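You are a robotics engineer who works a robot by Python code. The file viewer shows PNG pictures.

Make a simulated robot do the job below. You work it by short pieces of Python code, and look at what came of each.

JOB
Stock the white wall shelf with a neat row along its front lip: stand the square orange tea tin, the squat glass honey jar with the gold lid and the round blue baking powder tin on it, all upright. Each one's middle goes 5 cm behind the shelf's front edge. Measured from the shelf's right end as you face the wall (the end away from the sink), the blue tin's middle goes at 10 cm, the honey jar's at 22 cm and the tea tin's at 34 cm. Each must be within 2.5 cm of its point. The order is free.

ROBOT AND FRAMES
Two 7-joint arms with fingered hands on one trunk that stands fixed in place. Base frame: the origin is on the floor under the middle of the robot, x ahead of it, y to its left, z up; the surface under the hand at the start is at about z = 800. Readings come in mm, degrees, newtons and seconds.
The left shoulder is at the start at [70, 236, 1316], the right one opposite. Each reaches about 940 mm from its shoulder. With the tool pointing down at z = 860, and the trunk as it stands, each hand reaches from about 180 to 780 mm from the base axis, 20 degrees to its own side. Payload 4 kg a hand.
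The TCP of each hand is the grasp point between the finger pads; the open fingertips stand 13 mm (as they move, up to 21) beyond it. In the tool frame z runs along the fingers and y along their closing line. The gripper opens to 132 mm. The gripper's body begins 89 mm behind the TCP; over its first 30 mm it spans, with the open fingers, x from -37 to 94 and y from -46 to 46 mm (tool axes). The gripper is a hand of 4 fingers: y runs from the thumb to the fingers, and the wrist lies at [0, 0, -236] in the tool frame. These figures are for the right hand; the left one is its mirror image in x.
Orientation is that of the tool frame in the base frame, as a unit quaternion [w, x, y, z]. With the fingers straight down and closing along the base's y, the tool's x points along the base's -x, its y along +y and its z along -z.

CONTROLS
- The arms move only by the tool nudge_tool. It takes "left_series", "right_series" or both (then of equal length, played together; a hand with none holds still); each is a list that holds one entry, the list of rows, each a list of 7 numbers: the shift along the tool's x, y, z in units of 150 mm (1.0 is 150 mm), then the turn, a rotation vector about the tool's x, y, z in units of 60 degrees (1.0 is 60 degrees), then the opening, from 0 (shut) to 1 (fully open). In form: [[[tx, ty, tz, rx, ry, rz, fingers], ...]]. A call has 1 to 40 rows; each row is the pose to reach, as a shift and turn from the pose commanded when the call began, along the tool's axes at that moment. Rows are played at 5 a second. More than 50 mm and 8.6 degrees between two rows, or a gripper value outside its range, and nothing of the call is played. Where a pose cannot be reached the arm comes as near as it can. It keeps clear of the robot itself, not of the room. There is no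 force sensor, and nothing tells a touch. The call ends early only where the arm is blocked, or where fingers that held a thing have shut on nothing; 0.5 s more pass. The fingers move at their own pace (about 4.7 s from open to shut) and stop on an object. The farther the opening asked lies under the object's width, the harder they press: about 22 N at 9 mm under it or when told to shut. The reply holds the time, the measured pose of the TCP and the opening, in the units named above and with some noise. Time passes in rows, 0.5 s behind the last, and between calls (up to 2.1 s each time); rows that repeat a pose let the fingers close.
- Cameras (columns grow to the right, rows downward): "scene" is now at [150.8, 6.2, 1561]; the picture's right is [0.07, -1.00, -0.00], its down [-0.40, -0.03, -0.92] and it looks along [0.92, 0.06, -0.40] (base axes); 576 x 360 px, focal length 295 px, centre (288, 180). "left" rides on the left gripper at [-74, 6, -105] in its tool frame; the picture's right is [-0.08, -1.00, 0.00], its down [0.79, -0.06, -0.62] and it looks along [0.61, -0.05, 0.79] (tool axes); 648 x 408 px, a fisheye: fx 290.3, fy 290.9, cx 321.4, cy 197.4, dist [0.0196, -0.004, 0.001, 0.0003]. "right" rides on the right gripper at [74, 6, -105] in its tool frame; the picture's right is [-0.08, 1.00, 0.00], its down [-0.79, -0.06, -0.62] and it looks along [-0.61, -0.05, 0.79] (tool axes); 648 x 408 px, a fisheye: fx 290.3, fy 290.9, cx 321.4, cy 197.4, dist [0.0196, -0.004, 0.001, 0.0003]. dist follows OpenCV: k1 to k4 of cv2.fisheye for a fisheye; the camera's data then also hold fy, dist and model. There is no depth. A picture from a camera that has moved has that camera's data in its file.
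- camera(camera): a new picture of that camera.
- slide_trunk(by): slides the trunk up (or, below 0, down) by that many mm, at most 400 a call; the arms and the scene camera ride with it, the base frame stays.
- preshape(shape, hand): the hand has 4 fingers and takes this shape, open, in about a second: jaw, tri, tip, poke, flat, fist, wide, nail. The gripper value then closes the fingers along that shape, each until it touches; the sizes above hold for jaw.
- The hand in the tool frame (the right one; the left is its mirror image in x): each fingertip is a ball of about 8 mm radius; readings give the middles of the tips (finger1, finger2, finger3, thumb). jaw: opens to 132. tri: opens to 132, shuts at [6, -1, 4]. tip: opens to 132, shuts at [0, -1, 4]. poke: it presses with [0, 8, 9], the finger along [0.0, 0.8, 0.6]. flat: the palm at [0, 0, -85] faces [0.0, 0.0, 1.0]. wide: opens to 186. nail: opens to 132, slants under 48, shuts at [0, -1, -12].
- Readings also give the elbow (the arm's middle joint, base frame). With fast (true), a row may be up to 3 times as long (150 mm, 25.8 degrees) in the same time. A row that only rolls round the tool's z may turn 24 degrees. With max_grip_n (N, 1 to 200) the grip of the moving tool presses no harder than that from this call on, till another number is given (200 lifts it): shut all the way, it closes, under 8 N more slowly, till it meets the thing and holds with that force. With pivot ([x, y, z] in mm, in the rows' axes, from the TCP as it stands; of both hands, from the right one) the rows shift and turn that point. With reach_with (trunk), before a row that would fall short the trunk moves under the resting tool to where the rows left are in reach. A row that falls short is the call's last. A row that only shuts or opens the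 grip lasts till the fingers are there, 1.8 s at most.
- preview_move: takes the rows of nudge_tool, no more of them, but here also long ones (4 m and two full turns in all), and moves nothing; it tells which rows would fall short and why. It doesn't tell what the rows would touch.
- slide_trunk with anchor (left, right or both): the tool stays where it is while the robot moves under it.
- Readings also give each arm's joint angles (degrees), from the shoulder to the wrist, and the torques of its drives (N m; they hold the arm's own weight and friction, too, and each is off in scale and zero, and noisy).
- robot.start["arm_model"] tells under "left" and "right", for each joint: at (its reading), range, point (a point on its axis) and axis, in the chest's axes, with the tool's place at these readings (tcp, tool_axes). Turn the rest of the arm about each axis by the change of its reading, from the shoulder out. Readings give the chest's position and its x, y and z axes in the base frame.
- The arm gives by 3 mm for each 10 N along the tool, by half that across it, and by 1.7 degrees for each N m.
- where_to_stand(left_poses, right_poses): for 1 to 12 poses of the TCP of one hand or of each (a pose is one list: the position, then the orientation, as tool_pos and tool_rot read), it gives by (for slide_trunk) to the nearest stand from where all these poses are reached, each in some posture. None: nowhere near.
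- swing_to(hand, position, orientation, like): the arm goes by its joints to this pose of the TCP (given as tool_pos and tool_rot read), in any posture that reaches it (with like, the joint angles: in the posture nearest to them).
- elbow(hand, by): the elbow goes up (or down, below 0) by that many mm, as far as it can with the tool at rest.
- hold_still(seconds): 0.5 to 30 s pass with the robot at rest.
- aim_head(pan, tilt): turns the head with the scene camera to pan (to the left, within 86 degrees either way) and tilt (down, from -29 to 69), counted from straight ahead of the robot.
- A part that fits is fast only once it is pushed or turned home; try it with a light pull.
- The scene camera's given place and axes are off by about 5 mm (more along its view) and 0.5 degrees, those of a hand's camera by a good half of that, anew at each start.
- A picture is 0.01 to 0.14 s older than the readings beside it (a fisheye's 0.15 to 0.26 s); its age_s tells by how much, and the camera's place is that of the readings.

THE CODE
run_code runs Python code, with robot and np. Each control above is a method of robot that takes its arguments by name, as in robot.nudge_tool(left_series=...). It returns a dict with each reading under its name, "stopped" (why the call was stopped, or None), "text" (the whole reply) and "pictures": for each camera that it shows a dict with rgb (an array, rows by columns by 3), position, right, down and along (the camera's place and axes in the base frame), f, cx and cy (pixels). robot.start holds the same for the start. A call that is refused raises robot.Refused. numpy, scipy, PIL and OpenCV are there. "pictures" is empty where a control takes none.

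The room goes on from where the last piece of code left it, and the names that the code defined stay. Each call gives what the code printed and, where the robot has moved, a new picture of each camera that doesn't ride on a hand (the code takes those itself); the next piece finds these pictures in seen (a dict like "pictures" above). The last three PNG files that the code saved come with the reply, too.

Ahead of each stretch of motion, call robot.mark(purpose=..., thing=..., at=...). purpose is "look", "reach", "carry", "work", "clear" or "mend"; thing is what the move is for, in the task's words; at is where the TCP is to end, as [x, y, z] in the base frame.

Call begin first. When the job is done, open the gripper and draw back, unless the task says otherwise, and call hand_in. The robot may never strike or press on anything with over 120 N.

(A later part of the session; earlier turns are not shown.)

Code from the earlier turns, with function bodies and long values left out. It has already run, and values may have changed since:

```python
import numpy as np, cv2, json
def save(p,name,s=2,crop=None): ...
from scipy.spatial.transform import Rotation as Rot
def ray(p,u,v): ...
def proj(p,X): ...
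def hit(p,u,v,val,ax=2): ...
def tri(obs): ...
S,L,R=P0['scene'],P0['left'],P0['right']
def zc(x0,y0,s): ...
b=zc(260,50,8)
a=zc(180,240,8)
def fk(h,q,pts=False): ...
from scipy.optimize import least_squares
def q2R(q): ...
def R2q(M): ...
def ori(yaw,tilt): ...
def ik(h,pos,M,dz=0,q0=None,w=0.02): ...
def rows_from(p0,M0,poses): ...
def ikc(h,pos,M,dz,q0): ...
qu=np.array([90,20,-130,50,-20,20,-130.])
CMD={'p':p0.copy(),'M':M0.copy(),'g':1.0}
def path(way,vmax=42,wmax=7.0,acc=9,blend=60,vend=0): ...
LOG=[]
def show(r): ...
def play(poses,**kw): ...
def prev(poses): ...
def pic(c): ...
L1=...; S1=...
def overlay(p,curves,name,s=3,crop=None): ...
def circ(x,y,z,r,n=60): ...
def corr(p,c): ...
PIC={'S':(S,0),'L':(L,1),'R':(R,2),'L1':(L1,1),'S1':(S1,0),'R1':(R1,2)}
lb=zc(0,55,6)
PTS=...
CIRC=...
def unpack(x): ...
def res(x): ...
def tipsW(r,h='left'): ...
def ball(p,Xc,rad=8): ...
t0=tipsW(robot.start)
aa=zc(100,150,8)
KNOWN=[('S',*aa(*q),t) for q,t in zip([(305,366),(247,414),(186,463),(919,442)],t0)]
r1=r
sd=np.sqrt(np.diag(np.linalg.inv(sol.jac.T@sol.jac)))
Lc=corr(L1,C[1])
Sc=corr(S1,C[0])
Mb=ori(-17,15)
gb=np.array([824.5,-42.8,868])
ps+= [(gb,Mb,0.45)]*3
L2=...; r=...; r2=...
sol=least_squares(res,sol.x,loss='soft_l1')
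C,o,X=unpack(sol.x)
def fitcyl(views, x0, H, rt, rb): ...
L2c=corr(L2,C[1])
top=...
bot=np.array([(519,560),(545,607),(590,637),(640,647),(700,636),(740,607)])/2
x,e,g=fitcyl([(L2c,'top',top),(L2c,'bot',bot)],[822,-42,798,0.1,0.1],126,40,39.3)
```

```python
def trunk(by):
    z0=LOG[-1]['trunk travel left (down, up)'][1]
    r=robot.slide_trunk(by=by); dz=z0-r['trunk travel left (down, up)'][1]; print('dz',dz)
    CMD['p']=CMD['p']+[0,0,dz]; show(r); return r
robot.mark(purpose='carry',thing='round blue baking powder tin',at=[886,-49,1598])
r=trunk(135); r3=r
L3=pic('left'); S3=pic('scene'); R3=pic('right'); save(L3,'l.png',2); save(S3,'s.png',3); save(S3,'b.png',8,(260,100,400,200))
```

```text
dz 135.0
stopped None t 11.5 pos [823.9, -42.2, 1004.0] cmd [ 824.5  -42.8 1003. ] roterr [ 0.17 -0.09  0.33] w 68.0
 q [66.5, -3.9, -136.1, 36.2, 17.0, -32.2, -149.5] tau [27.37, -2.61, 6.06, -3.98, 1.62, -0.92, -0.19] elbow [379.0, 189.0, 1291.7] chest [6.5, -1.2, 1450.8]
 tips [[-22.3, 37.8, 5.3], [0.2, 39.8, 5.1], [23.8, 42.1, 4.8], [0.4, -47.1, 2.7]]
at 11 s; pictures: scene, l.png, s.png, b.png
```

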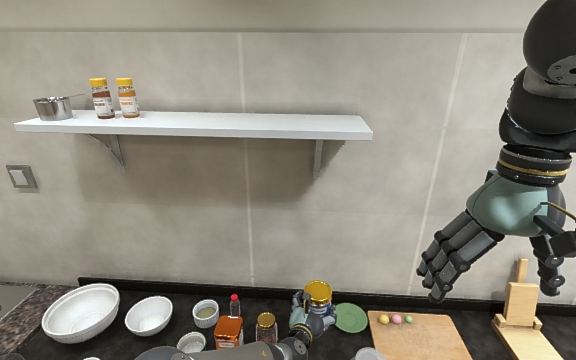

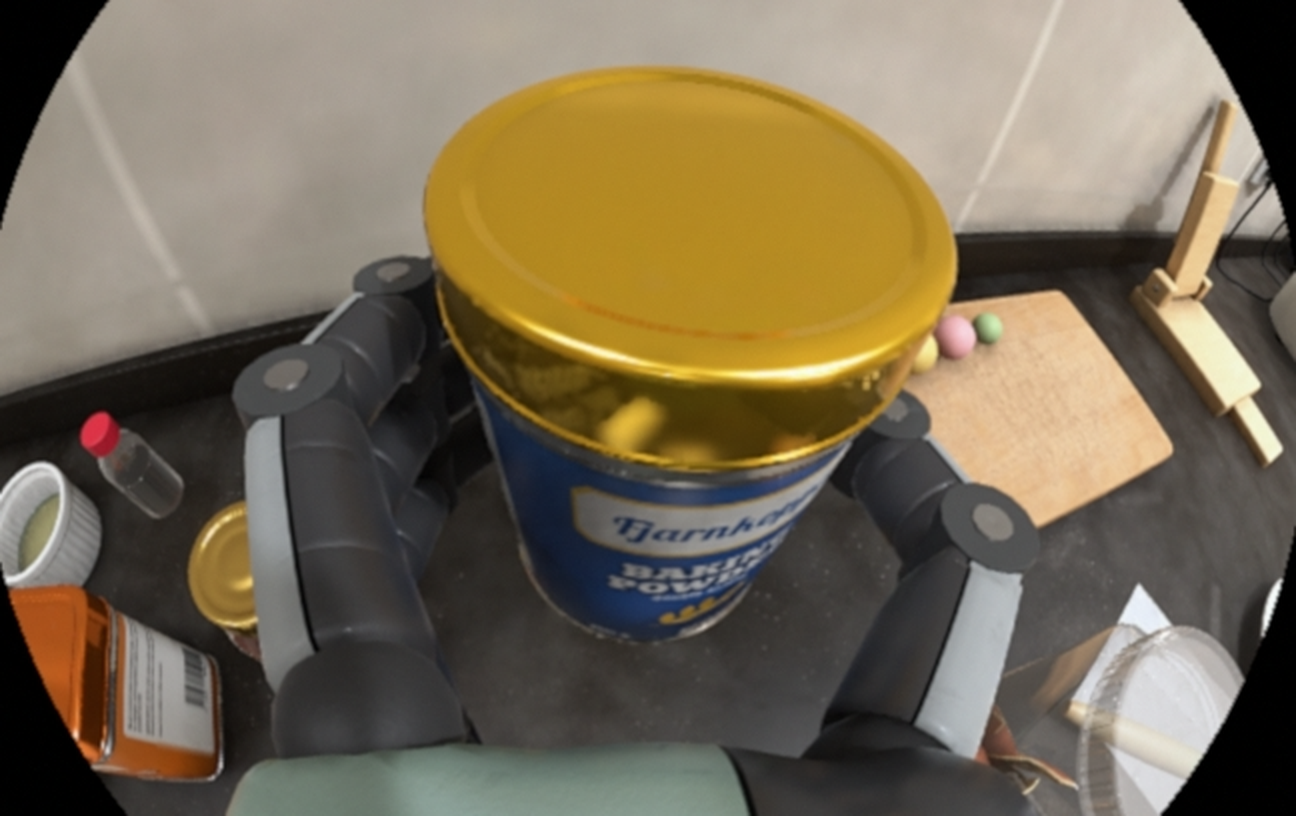

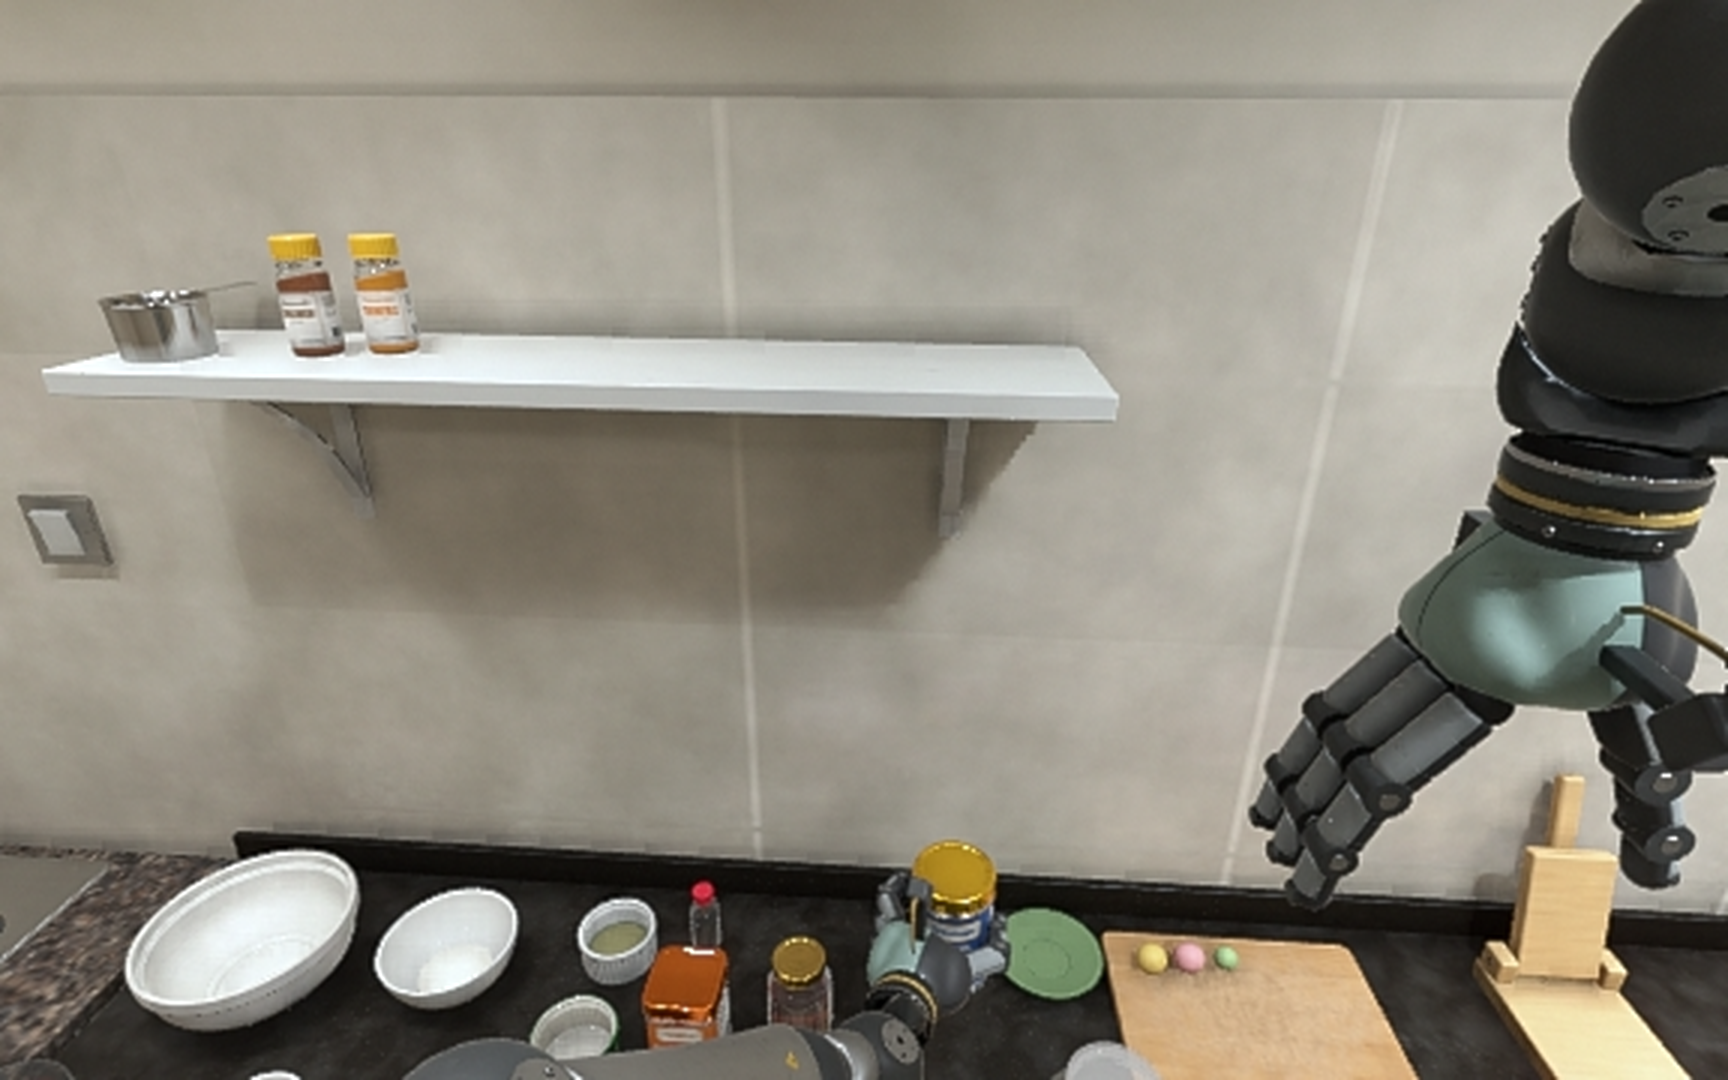

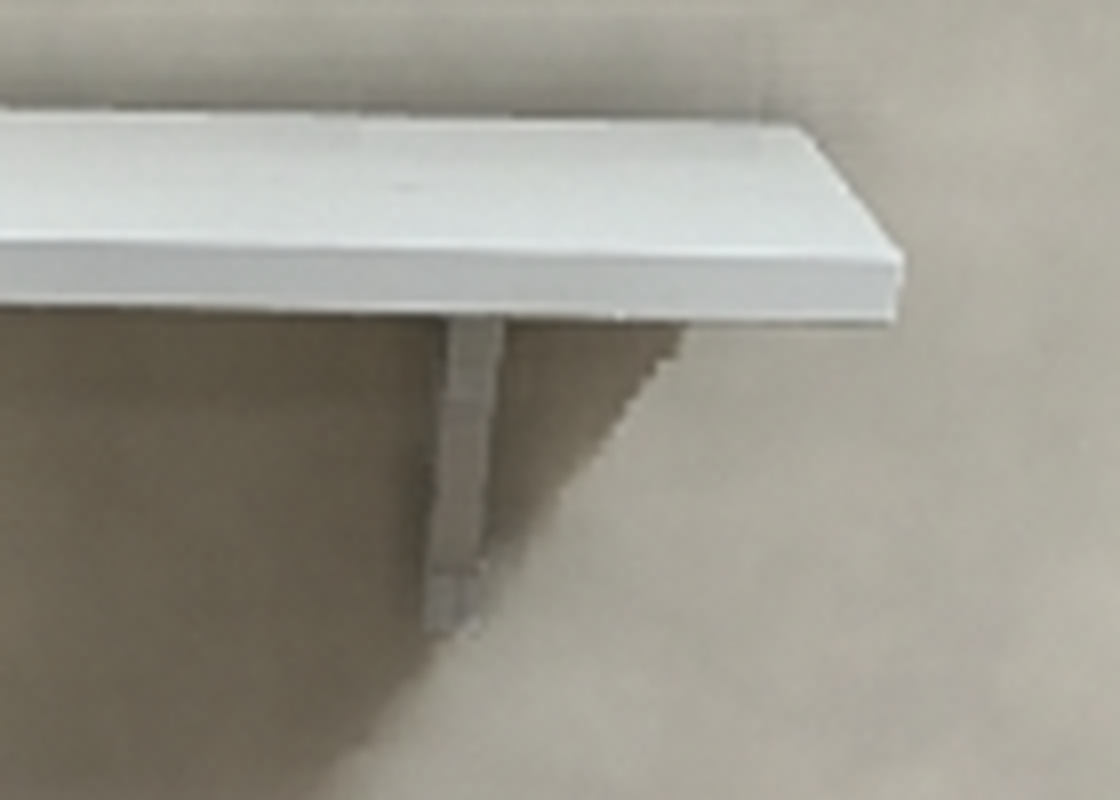

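```python
b3=zc(260,100,8)
C1=np.array([[0.13,-1.34,-5.12,0.,0.33,-0.54],[-0.59,-1.27,-2.87,-0.11,-0.09,-0.04]])
for c in (np.zeros(6),C1[0],C[0]):
    A0,A3=corr(S,c),corr(S3,c)
    print('FRtop',tri([(A0,*b(967,169)),(A3,*b3(904,258))]),'FRbot',tri([(A0,*b(960,246)),(A3,*b3(896,323))]),'BR',tri([(A0,*b(835,134)),(A3,*b3(797,125))]))
    F=tri([(A0,*b(967,169)),(A3,*b3(904,258))])[0]
    print('  FL',hit(A3,44/3,370/3,F[2]),'mid',hit(A3,*b3(0,240),F[2]))
for c in (C1[1],C[1]):
    top3=np.array([(425,207),(457,134),(540,84),(650,67),(770,86),(880,146),(941,213),(956,272),(900,347),(760,383),(620,366),(500,313)])/2
    bot3=np.array([(521,555),(547,600),(590,630),(640,641),(700,630),(738,603)])/2
    print(fitcyl([(corr(L2,c),'top',top),(corr(L2,c),'bot',bot)],[822,-42,798,0.1,0.1],128,40.3,40)[:2],fitcyl([(corr(L3,c),'top',top3),(corr(L3,c),'bot',bot3)],[822,-42,933,0.1,0.1],128,40.3,40)[:2])
```

```text
FRtop (array([ 846.5 , -147.15, 1523.16]), [0.3, 0.3]) FRbot (array([ 847.42, -147.56, 1503.19]), [0.6, 0.6]) BR (array([1040.94, -144.46, 1523.84]), [0.5, 0.5])
  FL [ 882.01  786.84 1523.16] mid [ 851.2   121.95 1523.16]
FRtop (array([ 842.48, -149.85, 1528.61]), [0.4, 0.4]) FRbot (array([ 843.52, -150.49, 1508.62]), [0.1, 0.1]) BR (array([1036.77, -147.4 , 1529.43]), [1.2, 1.2])
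  FL [ 838.38  739.83 1528.61] mid [ 835.68  116.65 1528.61]
FRtop (array([ 842.59, -150.2 , 1526.86]), [0.4, 0.4]) FRbot (array([ 843.43, -150.79, 1506.89]), [0.1, 0.1]) BR (array([1036.9 , -148.04, 1526.73]), [1.2, 1.2])
  FL [ 845.19  745.17 1526.86] mid [ 837.89  116.57 1526.86]
(array([815.81, -43.27, 797.61,  -0.01,   0.3 ]), np.float64(0.8469312414496817)) (array([818.62, -44.15, 932.12,  -0.12,  -0.69]), np.float64(0.7717637557913692))
(array([814.37, -43.  , 798.08,  -0.03,   1.33]), np.float64(0.8469775537868627)) (array([817.16, -43.89, 932.55,  -0.14,   0.33]), np.float64(0.7716738918209529))
at 11 s; pictures: none, as the robot has not moved
```

```python
Ms=ori(-18,15)
ps=path([((755,-15,1250),Ms,0.45),((755,-15,1640),Ms,0.45),((895,-51,1618),Ms,0.45)],vmax=44,acc=9,blend=[100,60])
print(np.array([p[0] for p in ps])[-12:])
if prev(ps):
    r=play(ps); r4=r
    L4=pic('left'); S4=pic('scene'); save(L4,'l.png',2); save(S4,'s.png',6,(200,20,420,170))
```

```text
[[ 755.    -15.   1411.01]
 [ 755.    -15.   1454.89]
 [ 755.    -15.   1498.78]
 [ 755.    -15.   1542.67]
 [ 755.17  -15.04 1586.35]
 [ 765.15  -17.61 1618.25]
 [ 790.5   -24.13 1631.68]
 [ 826.41  -33.36 1628.78]
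 [ 856.42  -41.08 1624.06]
 [ 877.85  -46.59 1620.69]
 [ 890.71  -49.9  1618.67]
 [ 895.    -51.   1618.  ]]
23 every row is in reach
left fingertips at the last pose, as now bent (base frame): [[915.0, -16.0, 1641.0], [910.0, -12.0, 1619.0], [905.0, -10.0, 1596.0], [882.0, -94.0, 1619.0]]
stopped None t 17.3 pos [892.9, -49.0, 1620.0] cmd [ 895.  -51. 1618.] roterr [-0.1  -0.   -0.21] w 68.0
 q [117.9, -1.3, -97.9, 35.9, -37.8, -6.3, -154.8] tau [28.91, 4.11, 7.61, -3.44, 1.88, -0.55, -0.19] elbow [379.4, 194.3, 1610.2] chest [6.6, -0.7, 1450.8]
 tips [[-22.3, 37.8, 5.3], [0.2, 39.8, 5.1], [23.8, 42.1, 4.8], [0.4, -47.1, 2.7]]
at 17 s; pictures: scene, l.png, s.png
```

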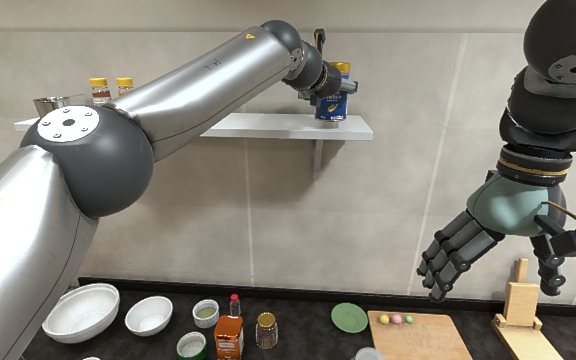

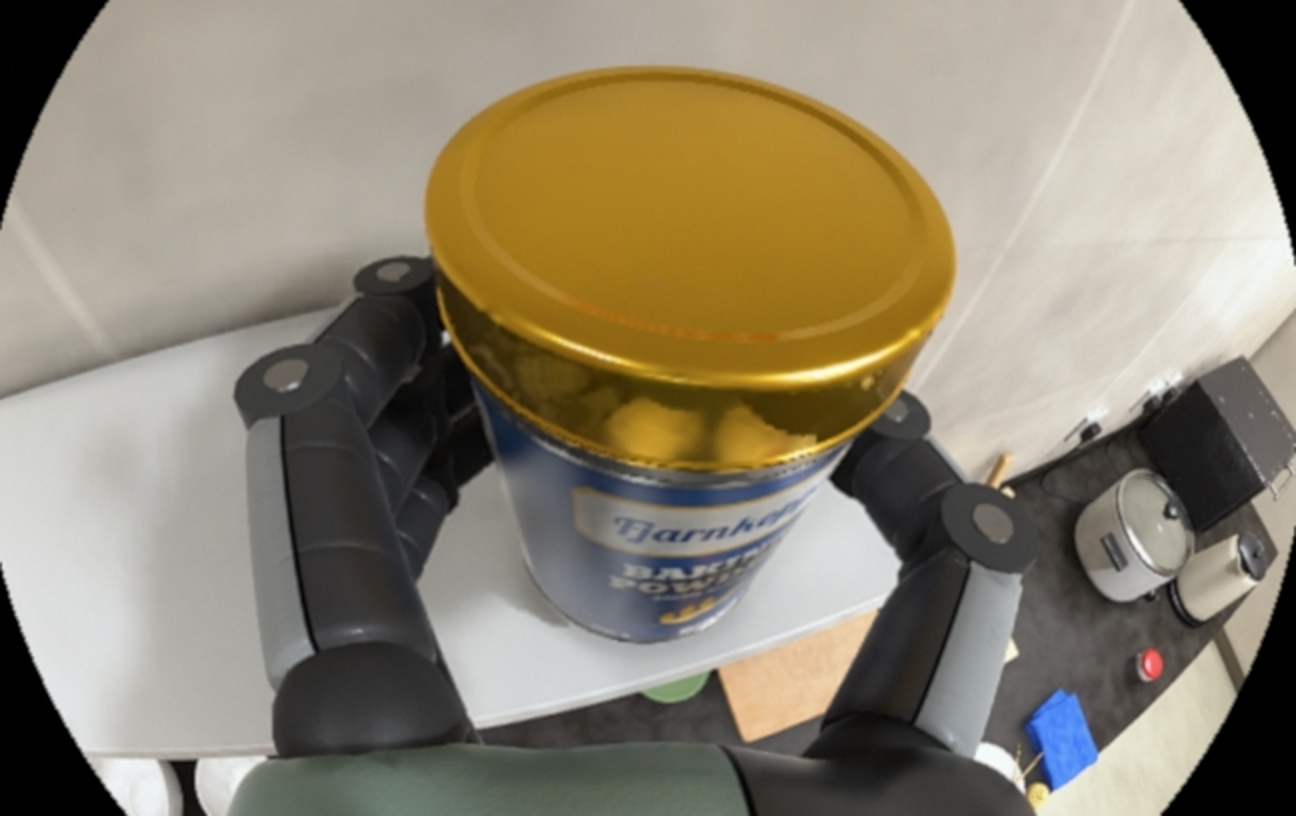

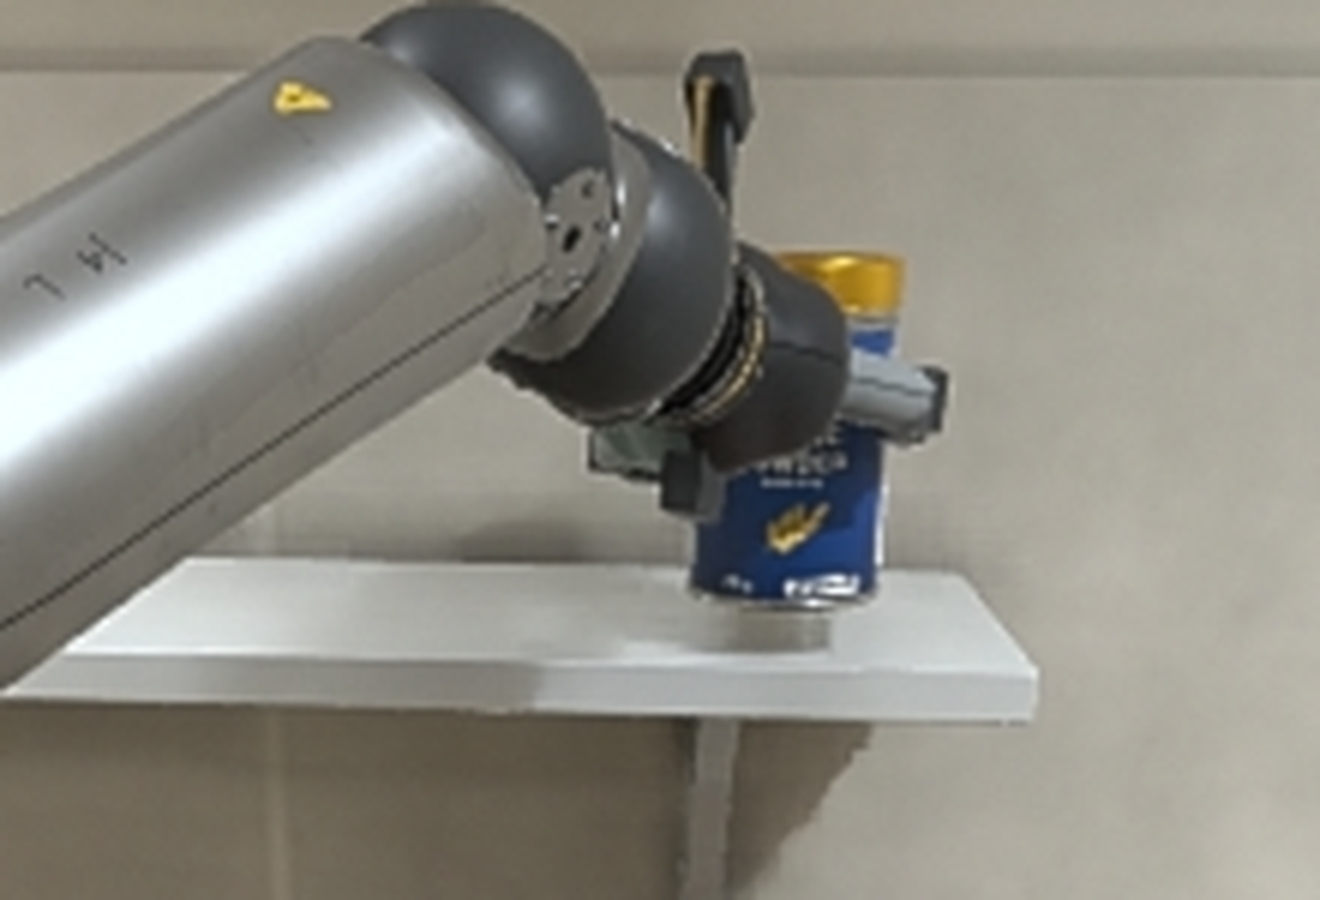

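```python
s4=zc(200,20,6)
for cl,cs in ((C1[1],C1[0]),(C[1],C[0])):
    Lc=corr(L4,cl); Sc=corr(S4,cs)
    print('bottom edge',[hit(Lc,u/2,v/2,1508).round(1) for u,v in [(100,759),(190,760),(480,729),(640,692),(720,669),(875,610)]])
    print('right end',hit(Lc,897/2,556/2,1528),'back',[hit(Lc,u/2,v/2,1528).round(1) for u,v in [(10,398),(120,361),(330,308)]])
    x,e,g=fitcyl([(Lc,'top',top3),(Lc,'bot',bot3)],[890,-50,1550,0.1,0.1],128,40.3,40); print('tin',x,e)
    print('scene: tin front bottom',hit(Sc,*s4(785,612),x[0]-40,0),'tin top',hit(Sc,*s4(850,256),x[0]-36,0),'edge',hit(Sc,*s4(785,668),840,0),hit(Sc,*s4(1038,673),840,0), 'left/right',hit(Sc,*s4(690,590),x[0],0),hit(Sc,*s4(882,595),x[0],0))
def line(A,B,n=60): return list(np.linspace(np.array(A,float),np.array(B,float),n))
Lc=corr(L4,C1[1]); Sc=corr(S4,C1[0])
sh=[line((840,-150,1528),(840,300,1528)),line((840,-150,1508),(840,300,1508)),line((840,-150,1528),(1040,-150,1528),30),line((1040,-150,1528),(1040,300,1528))]
overlay(Lc,sh,'l.png',4,(200,200,500,400))
```

```text
bottom edge [array([ 840.5,  191.8, 1508. ]), array([ 840.5,  140. , 1508. ]), array([ 840.8,   18.2, 1508. ]), array([ 840.7,  -40.1, 1508. ]), array([ 840.3,  -70.5, 1508. ]), array([ 840.8, -139.2, 1508. ])]
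right end [ 854.85 -146.88 1528.  ] back [array([1038.4,  294.5, 1528. ]), array([1040.9,  196.9, 1528. ]), array([1040.8,   63.6, 1528. ])]
tin [ 888.92  -51.94 1548.47   -0.5    -0.73] 0.7717332932829409
scene: tin front bottom [ 848.92  -50.04 1549.  ] tin top [ 852.92  -65.19 1679.52] edge [ 840.    -50.83 1528.8 ] [ 840.   -149.   1529.47] left/right [ 888.92  -13.33 1548.58] [ 888.92  -92.5  1548.41]
bottom edge [array([ 838.8,  193.4, 1508. ]), array([ 838.7,  141.3, 1508. ]), array([ 838.8,   18.8, 1508. ]), array([ 838.7,  -39.8, 1508. ]), array([ 838.2,  -70.5, 1508. ]), array([ 838.7, -139.6, 1508. ])]
right end [ 853.08 -147.24 1528.  ] back [array([1034.6,  291. , 1528. ]), array([1036.9,  194.5, 1528. ]), array([1036.6,   62.7, 1528. ])]
tin [ 887.47  -51.64 1548.9    -0.5     0.3 ] 0.7719983922797832
scene: tin front bottom [ 847.47  -50.27 1547.76] tin top [ 851.47  -65.52 1677.89] edge [ 840.    -51.14 1527.27] [ 840.   -149.29 1527.76] left/right [ 887.47  -13.72 1547.19] [ 887.47  -92.69 1546.88]
at 17 s; pictures: l.png
```

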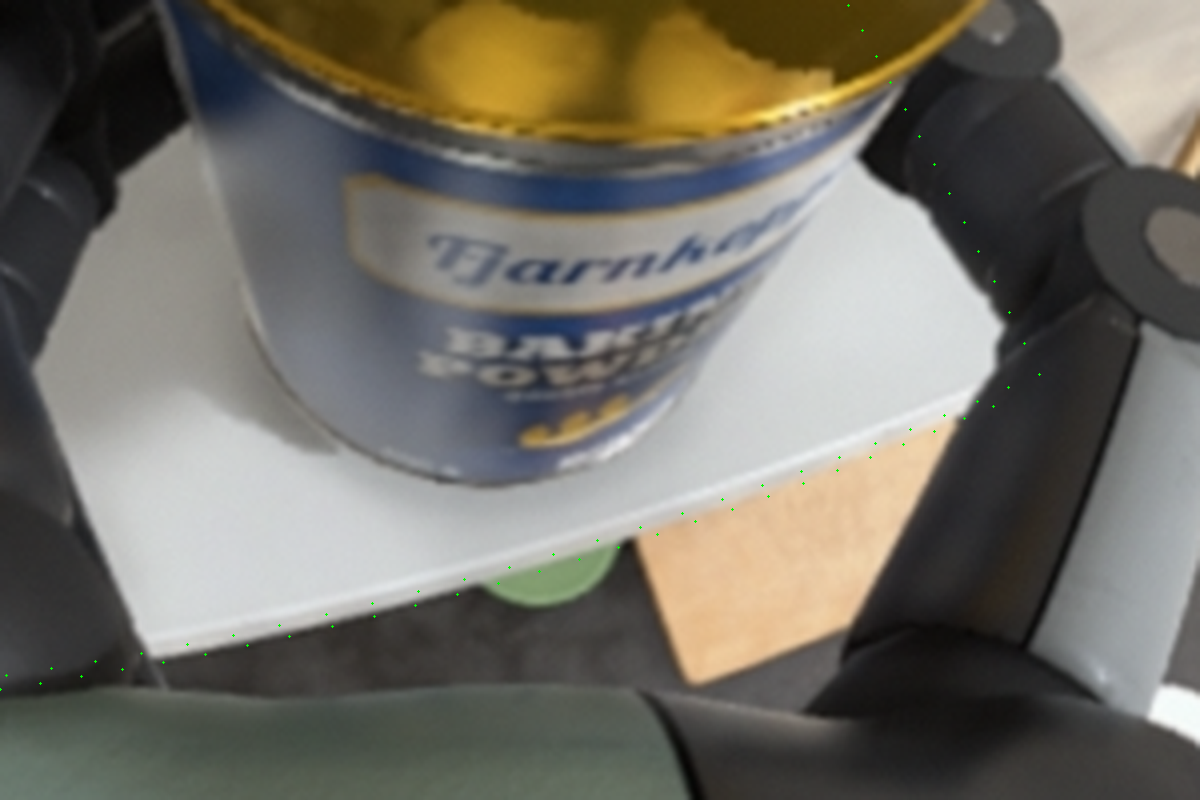

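```python
robot.mark(purpose='carry',thing='round blue baking powder tin',at=[896,-49,1596])
pA=CMD['p'].copy(); pB=np.array([896,-48.8,1595.3])
ps=[(pA+(pB-pA)*f,Ms,0.45) for f in (0.25,0.55,0.78,0.92,1.0)]
r=play(ps); r5=r
L5=pic('left'); S5=pic('scene'); save(L5,'l.png',2); save(S5,'s.png',6,(200,20,420,170))
```

```text
stopped None t 18.6 pos [893.0, -47.0, 1598.8] cmd [ 896.   -48.8 1595.3] roterr [-0.09 -0.19  0.13] w 68.0
 q [116.5, 1.6, -98.2, 41.6, -36.4, -9.4, -153.6] tau [24.49, 3.62, 5.85, -2.96, 0.78, -0.21, -0.08] elbow [382.6, 213.6, 1602.0] chest [5.5, -2.1, 1451.6]
 tips [[-22.3, 37.8, 5.3], [0.2, 39.8, 5.1], [23.8, 42.1, 4.8], [0.4, -47.1, 2.7]]
at 19 s; pictures: scene, l.png, s.png
```

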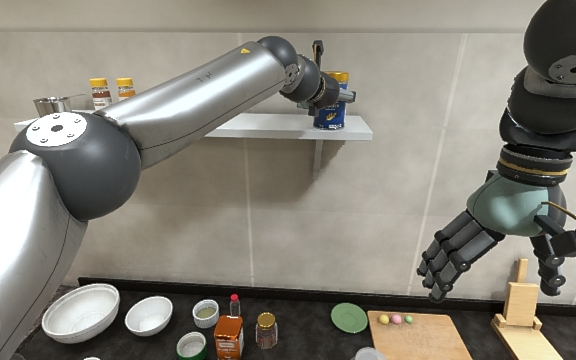

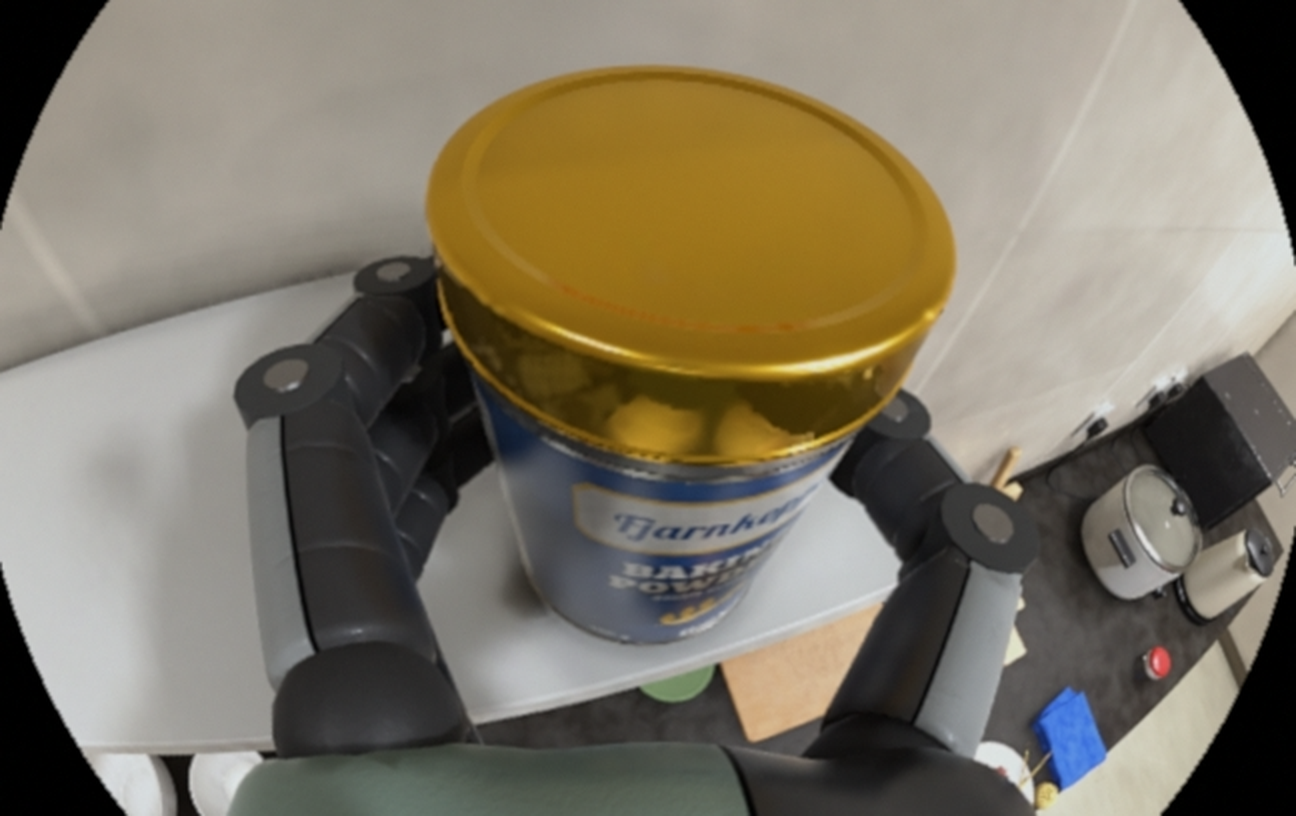

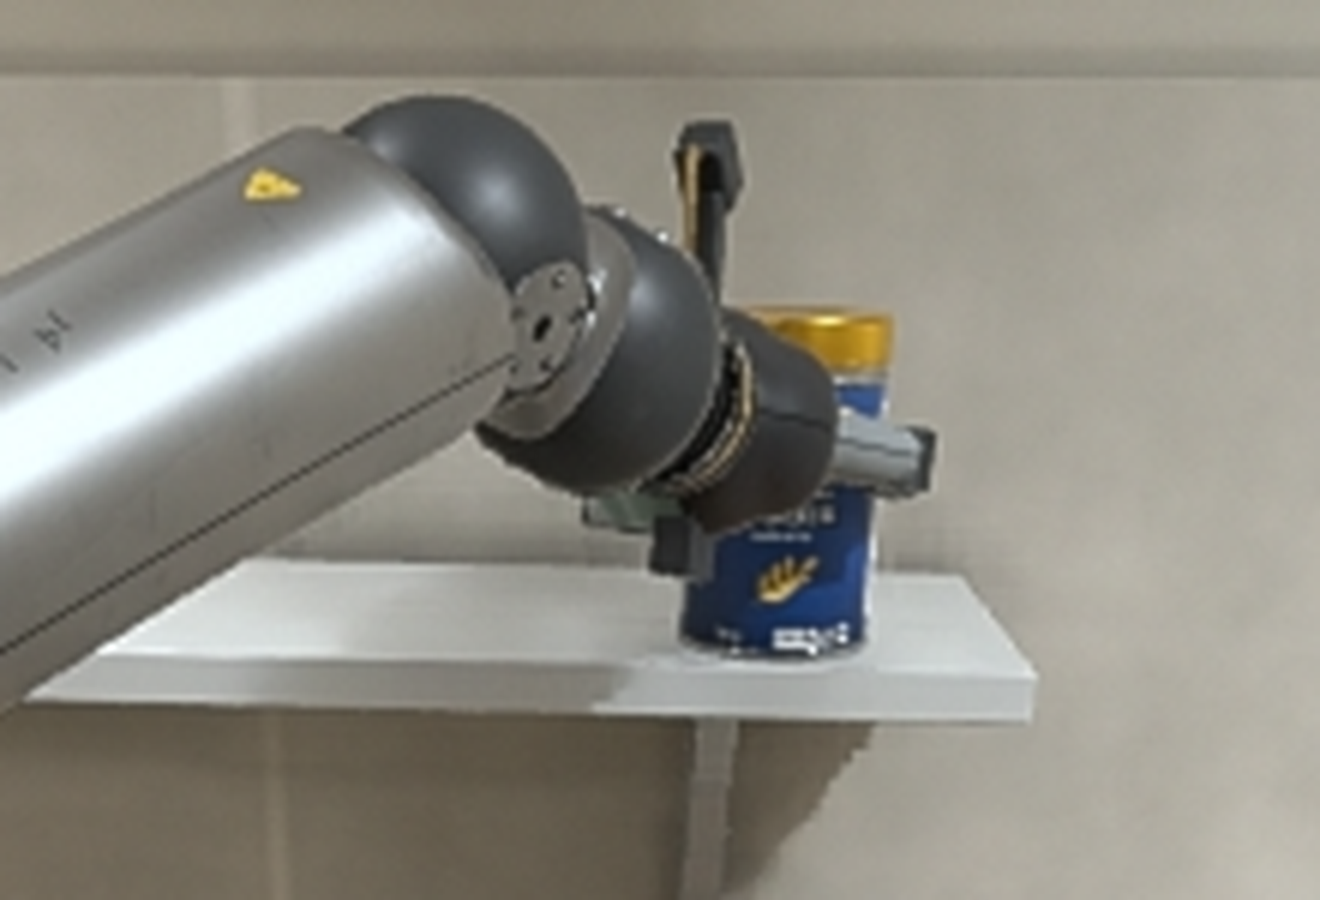

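```python
robot.mark(purpose='clear',thing='round blue baking powder tin',at=[765,-6,1610])
pB=CMD['p'].copy()
CMD['g']=0.82
ps=[(pB,Ms,0.82)]+path([((765,-6,1610),Ms,0.82)],vmax=36,acc=9)
r=play(ps); r6=r
L6=pic('left'); S6=pic('scene'); save(L6,'l.png',2)
# finger bulge in the tool frame
def toolpt(p,r,u,v,xt):
    o_,d=ray(corr(p,C1[1]),u,v); M=q2R(r['left_tool_rot']); o_=M.T@(o_-r['left_tool_pos']); d=M.T@d; return o_+d*(xt-o_[0])/d[0]
print('open',[toolpt(L1,r1,u/2,v/2,x_).round(0) for u,v,x_ in [(263,382,-33),(214,398,-33),(297,282,-32),(977,513,-11),(1021,520,-11)]])
print('68',[toolpt(L2,r2,u/2,v/2,x_).round(0) for u,v,x_ in [(287,374,-33),(235,392,-33),(392,271,-32),(992,521,-11),(1040,530,-11)]])
def rsq(x,y,z,h,yaw,rc=10,n=12):
    P=[]
    for k in range(4):
        c=np.array([np.cos(k*np.pi/2+np.pi/4),np.sin(k*np.pi/2+np.pi/4)])*np.sqrt(2)*(h-rc)
        c2=np.array([-c[1],c[0]]); e=np.array([np.cos((k+1)*np.pi/2),np.sin((k+1)*np.pi/2)])*rc
        P+=[c+rc*np.array([np.cos(t),np.sin(t)]) for t in np.linspace(k*np.pi/2,(k+1)*np.pi/2,n//2,endpoint=False)]
        P+=list(np.linspace(c+e,c2+e,n,endpoint=False))
    P=np.c_[np.array(P),np.zeros(len(P))]@Rot.from_euler('z',yaw,degrees=True).as_matrix().T
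    return P+[x,y,z]
def edge_res(p,curve,pts):
    U=np.array([proj(p,Y) for Y in curve]); out=[]; n=len(U)
    for q in pts:
        A=U;B=np.roll(U,-1,0);D=B-A;t=np.clip(((q-A)*D).sum(1)/(D*D).sum(1),0,1);E=q-(A+D*t[:,None]);i=np.argmin((E*E).sum(1))
        out.append(np.sign(D[i,0]*E[i,1]-D[i,1]*E[i,0])*np.linalg.norm(E[i]))
    return out
L1c=corr(L1,C1[1]);S0c=corr(S,C1[0]);L3c=corr(L3,C1[1])
tv=[(L1c,'t',np.array([lb(*q) for q in [(60,390),(200,320),(330,277),(250,490),(150,630),(10,695)]])),
    (L1c,'b',np.array([lb(*q) for q in [(330,1172),(450,1165),(570,1130),(625,1020)]])),
    (S0c,'t',np.array([a(*q) for q in [(265,420),(380,342),(465,425),(340,492)]])),
    (S0c,'b',np.array([a(*q) for q in [(300,724),(420,730),(480,660)]])),
    (L3c,'b',np.array([(219,680),(222,750),(205,779)])/2)]
def f(x): return np.concatenate([edge_res(p,rsq(x[0],x[1],x[2] if k=='t' else 799,x[3],x[4],x[5]),pts) for p,k,pts in tv]+[[(x[5]-11)/3]])
s=least_squares(f,[800,232,915,38,0.1,11]); tea=s.x; print('tea',tea,np.std(s.fun))
print('scale back',hit(L1c,425/2,602/2,823),hit(L1c,120/2,620/2,823))
print('green ramekin',[hit(S0c,u/3,v/3,848).round(0) for u,v in [(511,948),(607,932),(568,902),(548,976)]])
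```

```text
stopped None t 23.0 pos [761.6, -3.9, 1610.9] cmd [ 765.   -6. 1610.] roterr [-0.18 -0.08 -0.11] w 107.9
 q [123.6, 22.9, -92.5, 84.7, -49.8, -24.0, -137.5] tau [21.11, 0.82, 10.75, -3.92, 1.03, -0.5, -0.19] elbow [347.0, 340.8, 1636.3] chest [3.9, -0.5, 1451.7]
 tips [[-22.5, 61.3, 6.4], [0.0, 61.8, 5.6], [23.3, 62.2, 5.2], [-0.3, -64.0, 2.9]]
open [array([-33.,  55., -51.]), array([-33.,  62., -55.]), array([-32.,  66., -20.]), array([-11., -57., -48.]), array([-11., -66., -50.])]
68 [array([-33.,  52., -50.]), array([-33.,  58., -55.]), array([-32.,  48., -17.]), array([-11., -59., -51.]), array([-11., -70., -54.])]
tea [801.5  230.49 913.66  37.88   0.19  13.16] 0.5916735679420425
scale back [689.72  74.85 823.  ] [692.02 211.52 823.  ]
green ramekin [array([760., 388., 848.]), array([787., 301., 848.]), array([821., 354., 848.]), array([731., 339., 848.])]
at 23 s; pictures: scene, l.png
```

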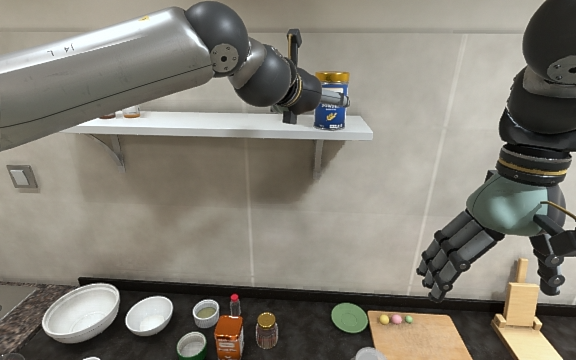

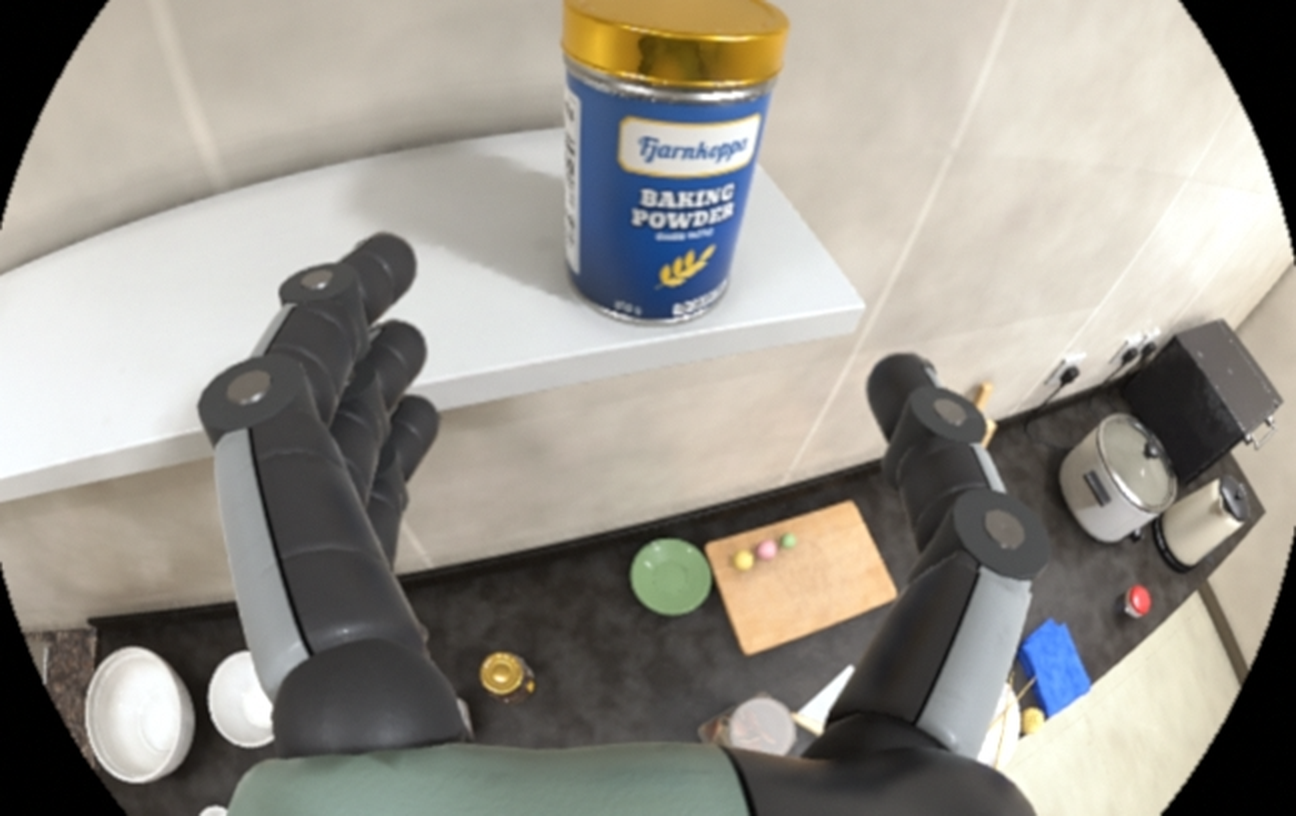

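```python
Lc=corr(L6,C1[1])
cor=hit(Lc,864/2,305/2,1528.8)
bp=np.array([(571,280),(590,305),(620,319),(660,324),(700,316),(724,295)])/2
s=least_squares(lambda x:edge_res(Lc,circ(x[0],x[1],1528.8,x[2]),bp)+[(x[2]-39.7)],[890,-50,40]); print('corner',cor,'tin',s.x,'honey lid',hit(Lc,502/2,673/2,899))
Mh=ori(10,17)
print(ikc('left',(848,116,842),Mh,-60,qu)[:2])
robot.mark(purpose='reach',thing='squat glass honey jar with the gold lid',at=[847,116,843])
r=trunk(-195)
preh=np.array([846,116,843])-125*Mh[:,2]+[0,0,10]
ps=path([((725,85,1000),Mh,0.75),(preh,Mh,0.75)],vmax=44,acc=9,blend=80)
if prev(ps):
    r=play(ps); r7=r
    S7=pic('scene'); L7=pic('left'); save(L7,'l.png',2)
```

```text
corner [ 840.84 -149.01 1528.8 ] tin [887.12 -51.2   39.42] honey lid [844.71 114.52 899.  ]
(array([  72.13,    5.92, -124.49,   47.08,   -2.46,  -50.4 , -140.63]), np.float64(0.020845817913317917))
dz -195.0
stopped None t 25.9 pos [762.3, -3.8, 1417.2] cmd [ 765.   -6. 1415.] roterr [-0.17  0.01 -0.12] w 107.9
 q [123.9, 22.8, -92.7, 84.6, -49.7, -23.7, -137.5] tau [20.84, 1.89, 10.88, -3.59, 1.02, -0.63, -0.24] elbow [347.5, 341.5, 1442.1] chest [3.6, -0.6, 1256.3]
 tips [[-22.5, 61.3, 6.4], [0.0, 61.8, 5.6], [23.3, 62.2, 5.2], [-0.3, -64.0, 2.9]]
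18 every row is in reach
left fingertips at the last pose, as now bent (base frame): [[728.0, 160.0, 911.0], [722.0, 159.0, 889.0], [714.0, 158.0, 867.0], [741.0, 35.0, 890.0]]
stopped None t 29.7 pos [725.5, 96.7, 891.2] cmd [728.28  95.24 889.55] roterr [ 0.01 -0.19 -0.16] w 99.7
 q [87.5, 9.9, -130.5, 85.5, -37.9, -72.6, -101.5] tau [23.79, 0.72, 8.87, -0.93, 0.12, -0.83, -0.18] elbow [413.2, 271.8, 1220.0] chest [4.0, -0.9, 1256.2]
 tips [[-23.0, 58.5, 4.7], [0.3, 58.2, 4.8], [23.1, 58.1, 4.7], [-0.2, -61.5, 2.9]]
at 30 s; pictures: scene, l.png
```

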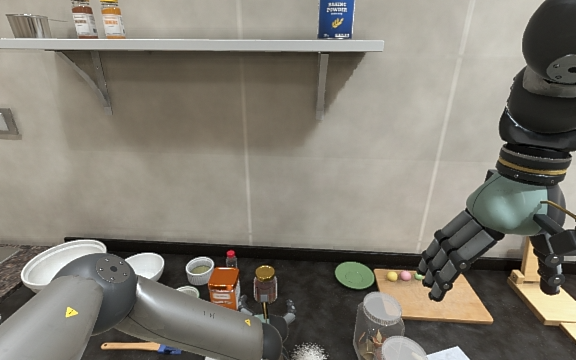

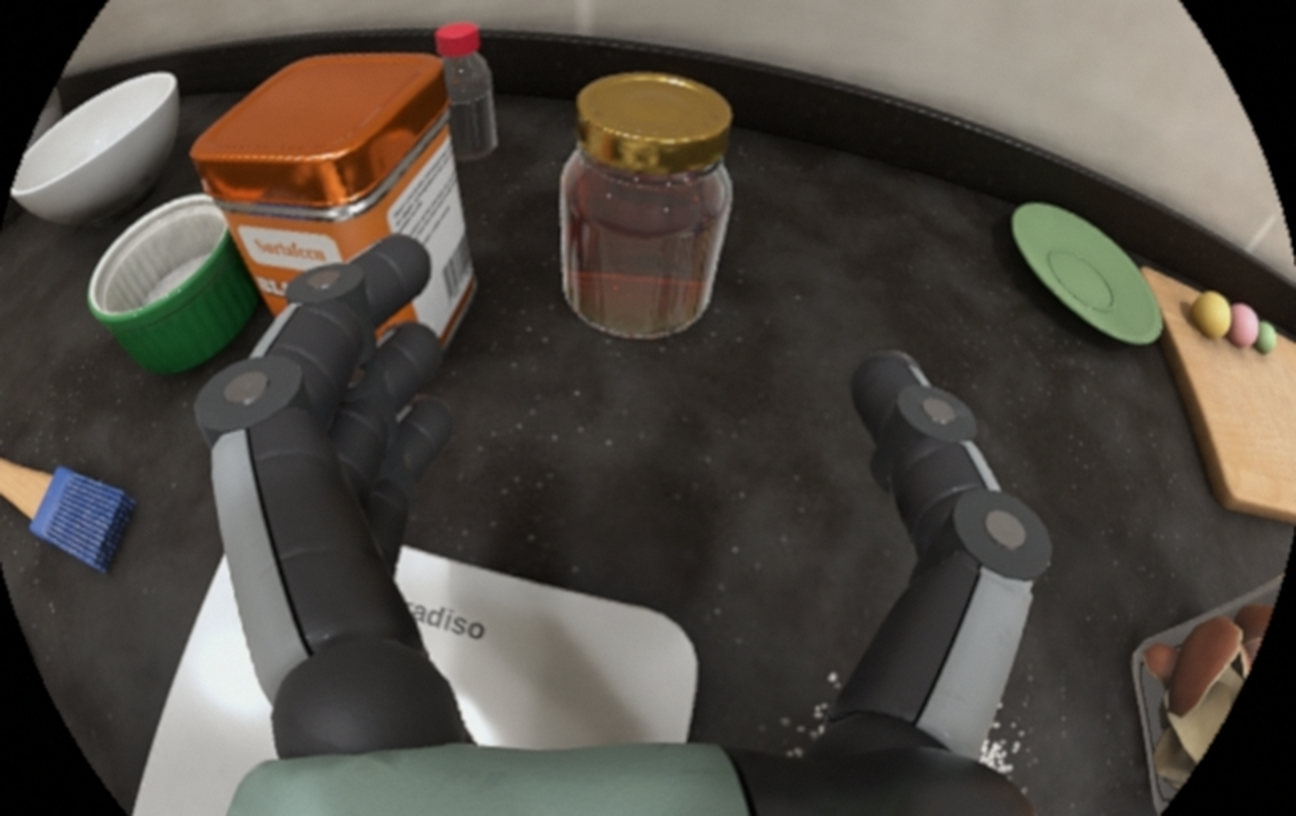

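```python
Lc=corr(L7,C1[1]); L2c=corr(L2,C1[1])
ht=np.array([(577,102),(600,80),(650,72),(700,84),(731,112),(705,138),(660,142),(605,128)])/2
hb=np.array([(567,297),(590,323),(640,340),(685,331),(708,305)])/2
def f(x):
    ct=circ(x[0],x[1],x[2],x[3]); out=edge_res(Lc,ct,ht)+edge_res(Lc,circ(x[0],x[1],802,x[4]),hb)
    for k,p in (('L1',L1c),('S',S0c),('L2',L2c)): out+=edge_res(p,ct,np.array([q[1:] for q in CIRC['htop'] if q[0]==k]))
    return out
s=least_squares(f,[845,116,898,28,33]); hj=s.x; print(hj,np.std(s.fun))
overlay(Lc,[circ(*hj[:4]),circ(hj[0],hj[1],802,hj[4]),circ(hj[0],hj[1],868,34),rsq(*tea),rsq(tea[0],tea[1],799,*tea[3:]),circ(776,345,848,46)],'l.png',4,(30,0,400,210))
```

```text
[845.99 116.54 896.39  28.82  35.41] 1.5084667668090193
at 30 s; pictures: l.png
```

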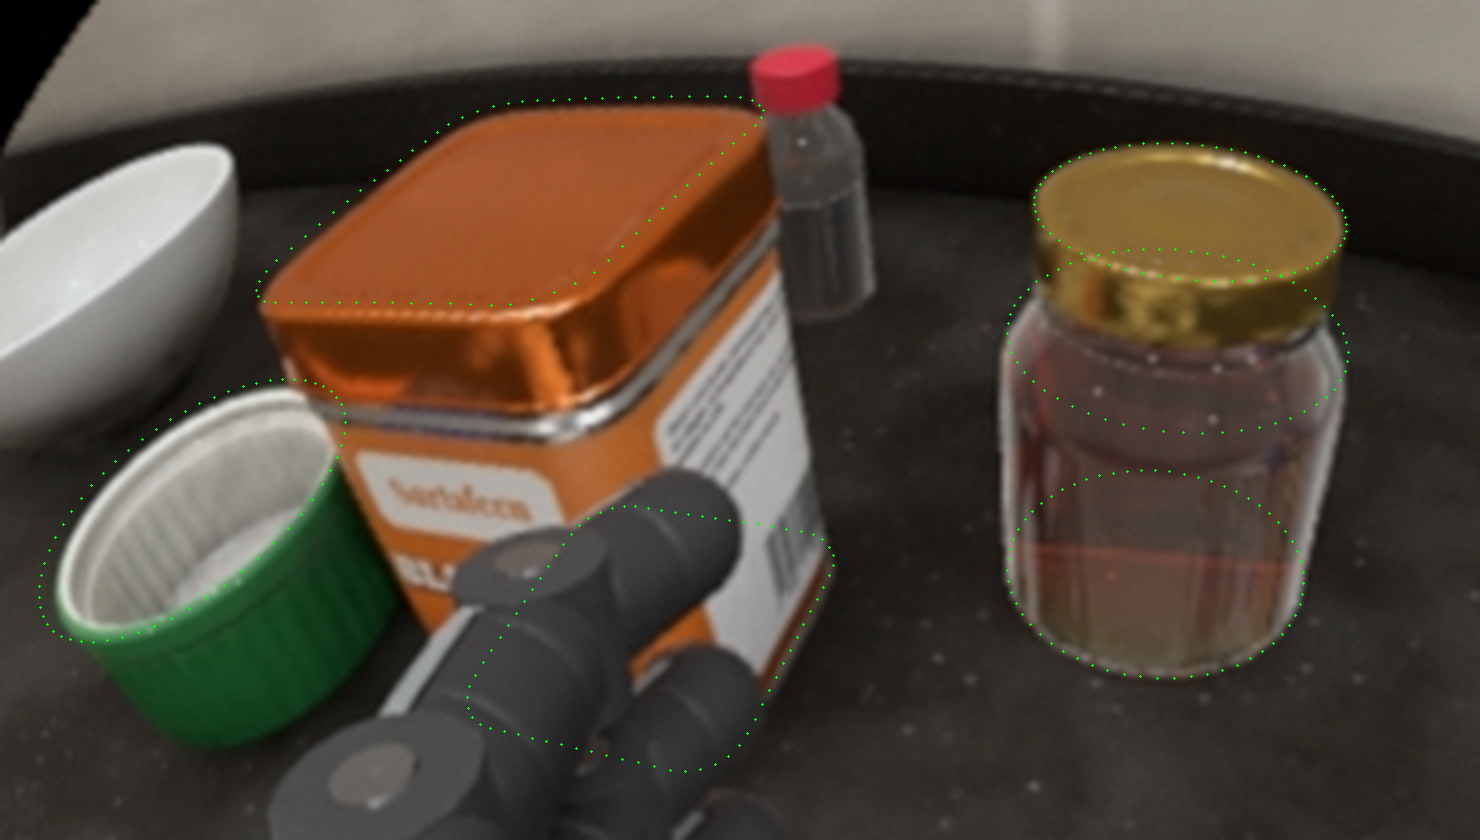

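```python
robot.mark(purpose='reach',thing='squat glass honey jar with the gold lid',at=[847,116,838])
gh=np.array([847.5,116.3,838])
ps=path([(gh-55*Mh[:,2],Mh,0.72),(gh,Mh,0.69)],vmax=28,acc=8)
ps+= [(gh,Mh,0.36)]*2
if prev(ps):
    r=play(ps); r8=r
    S8=pic('scene'); L8=pic('left'); save(L8,'l.png',2); save(S8,'s.png',6,(170,230,350,360))
```

```text
11 every row is in reach
left fingertips at the last pose, as now bent (base frame): [[847.0, 177.0, 860.0], [841.0, 176.0, 838.0], [834.0, 175.0, 816.0], [860.0, 60.0, 838.0]]
stopped None t 33.5 pos [844.6, 119.6, 838.6] cmd [847.5 116.3 838. ] roterr [ 0.03 -0.09  0.01] w 60.9
 q [76.0, 3.6, -133.5, 49.0, -10.1, -50.9, -126.3] tau [25.08, -2.62, 6.35, -2.87, 0.69, -0.48, -0.15] elbow [402.1, 237.4, 1148.4] chest [4.5, -0.1, 1255.7]
 tips [[-22.7, 36.3, 5.6], [0.2, 36.9, 5.4], [23.1, 35.7, 5.2], [-0.4, -43.4, 1.9]]
at 34 s; pictures: scene, l.png, s.png
```

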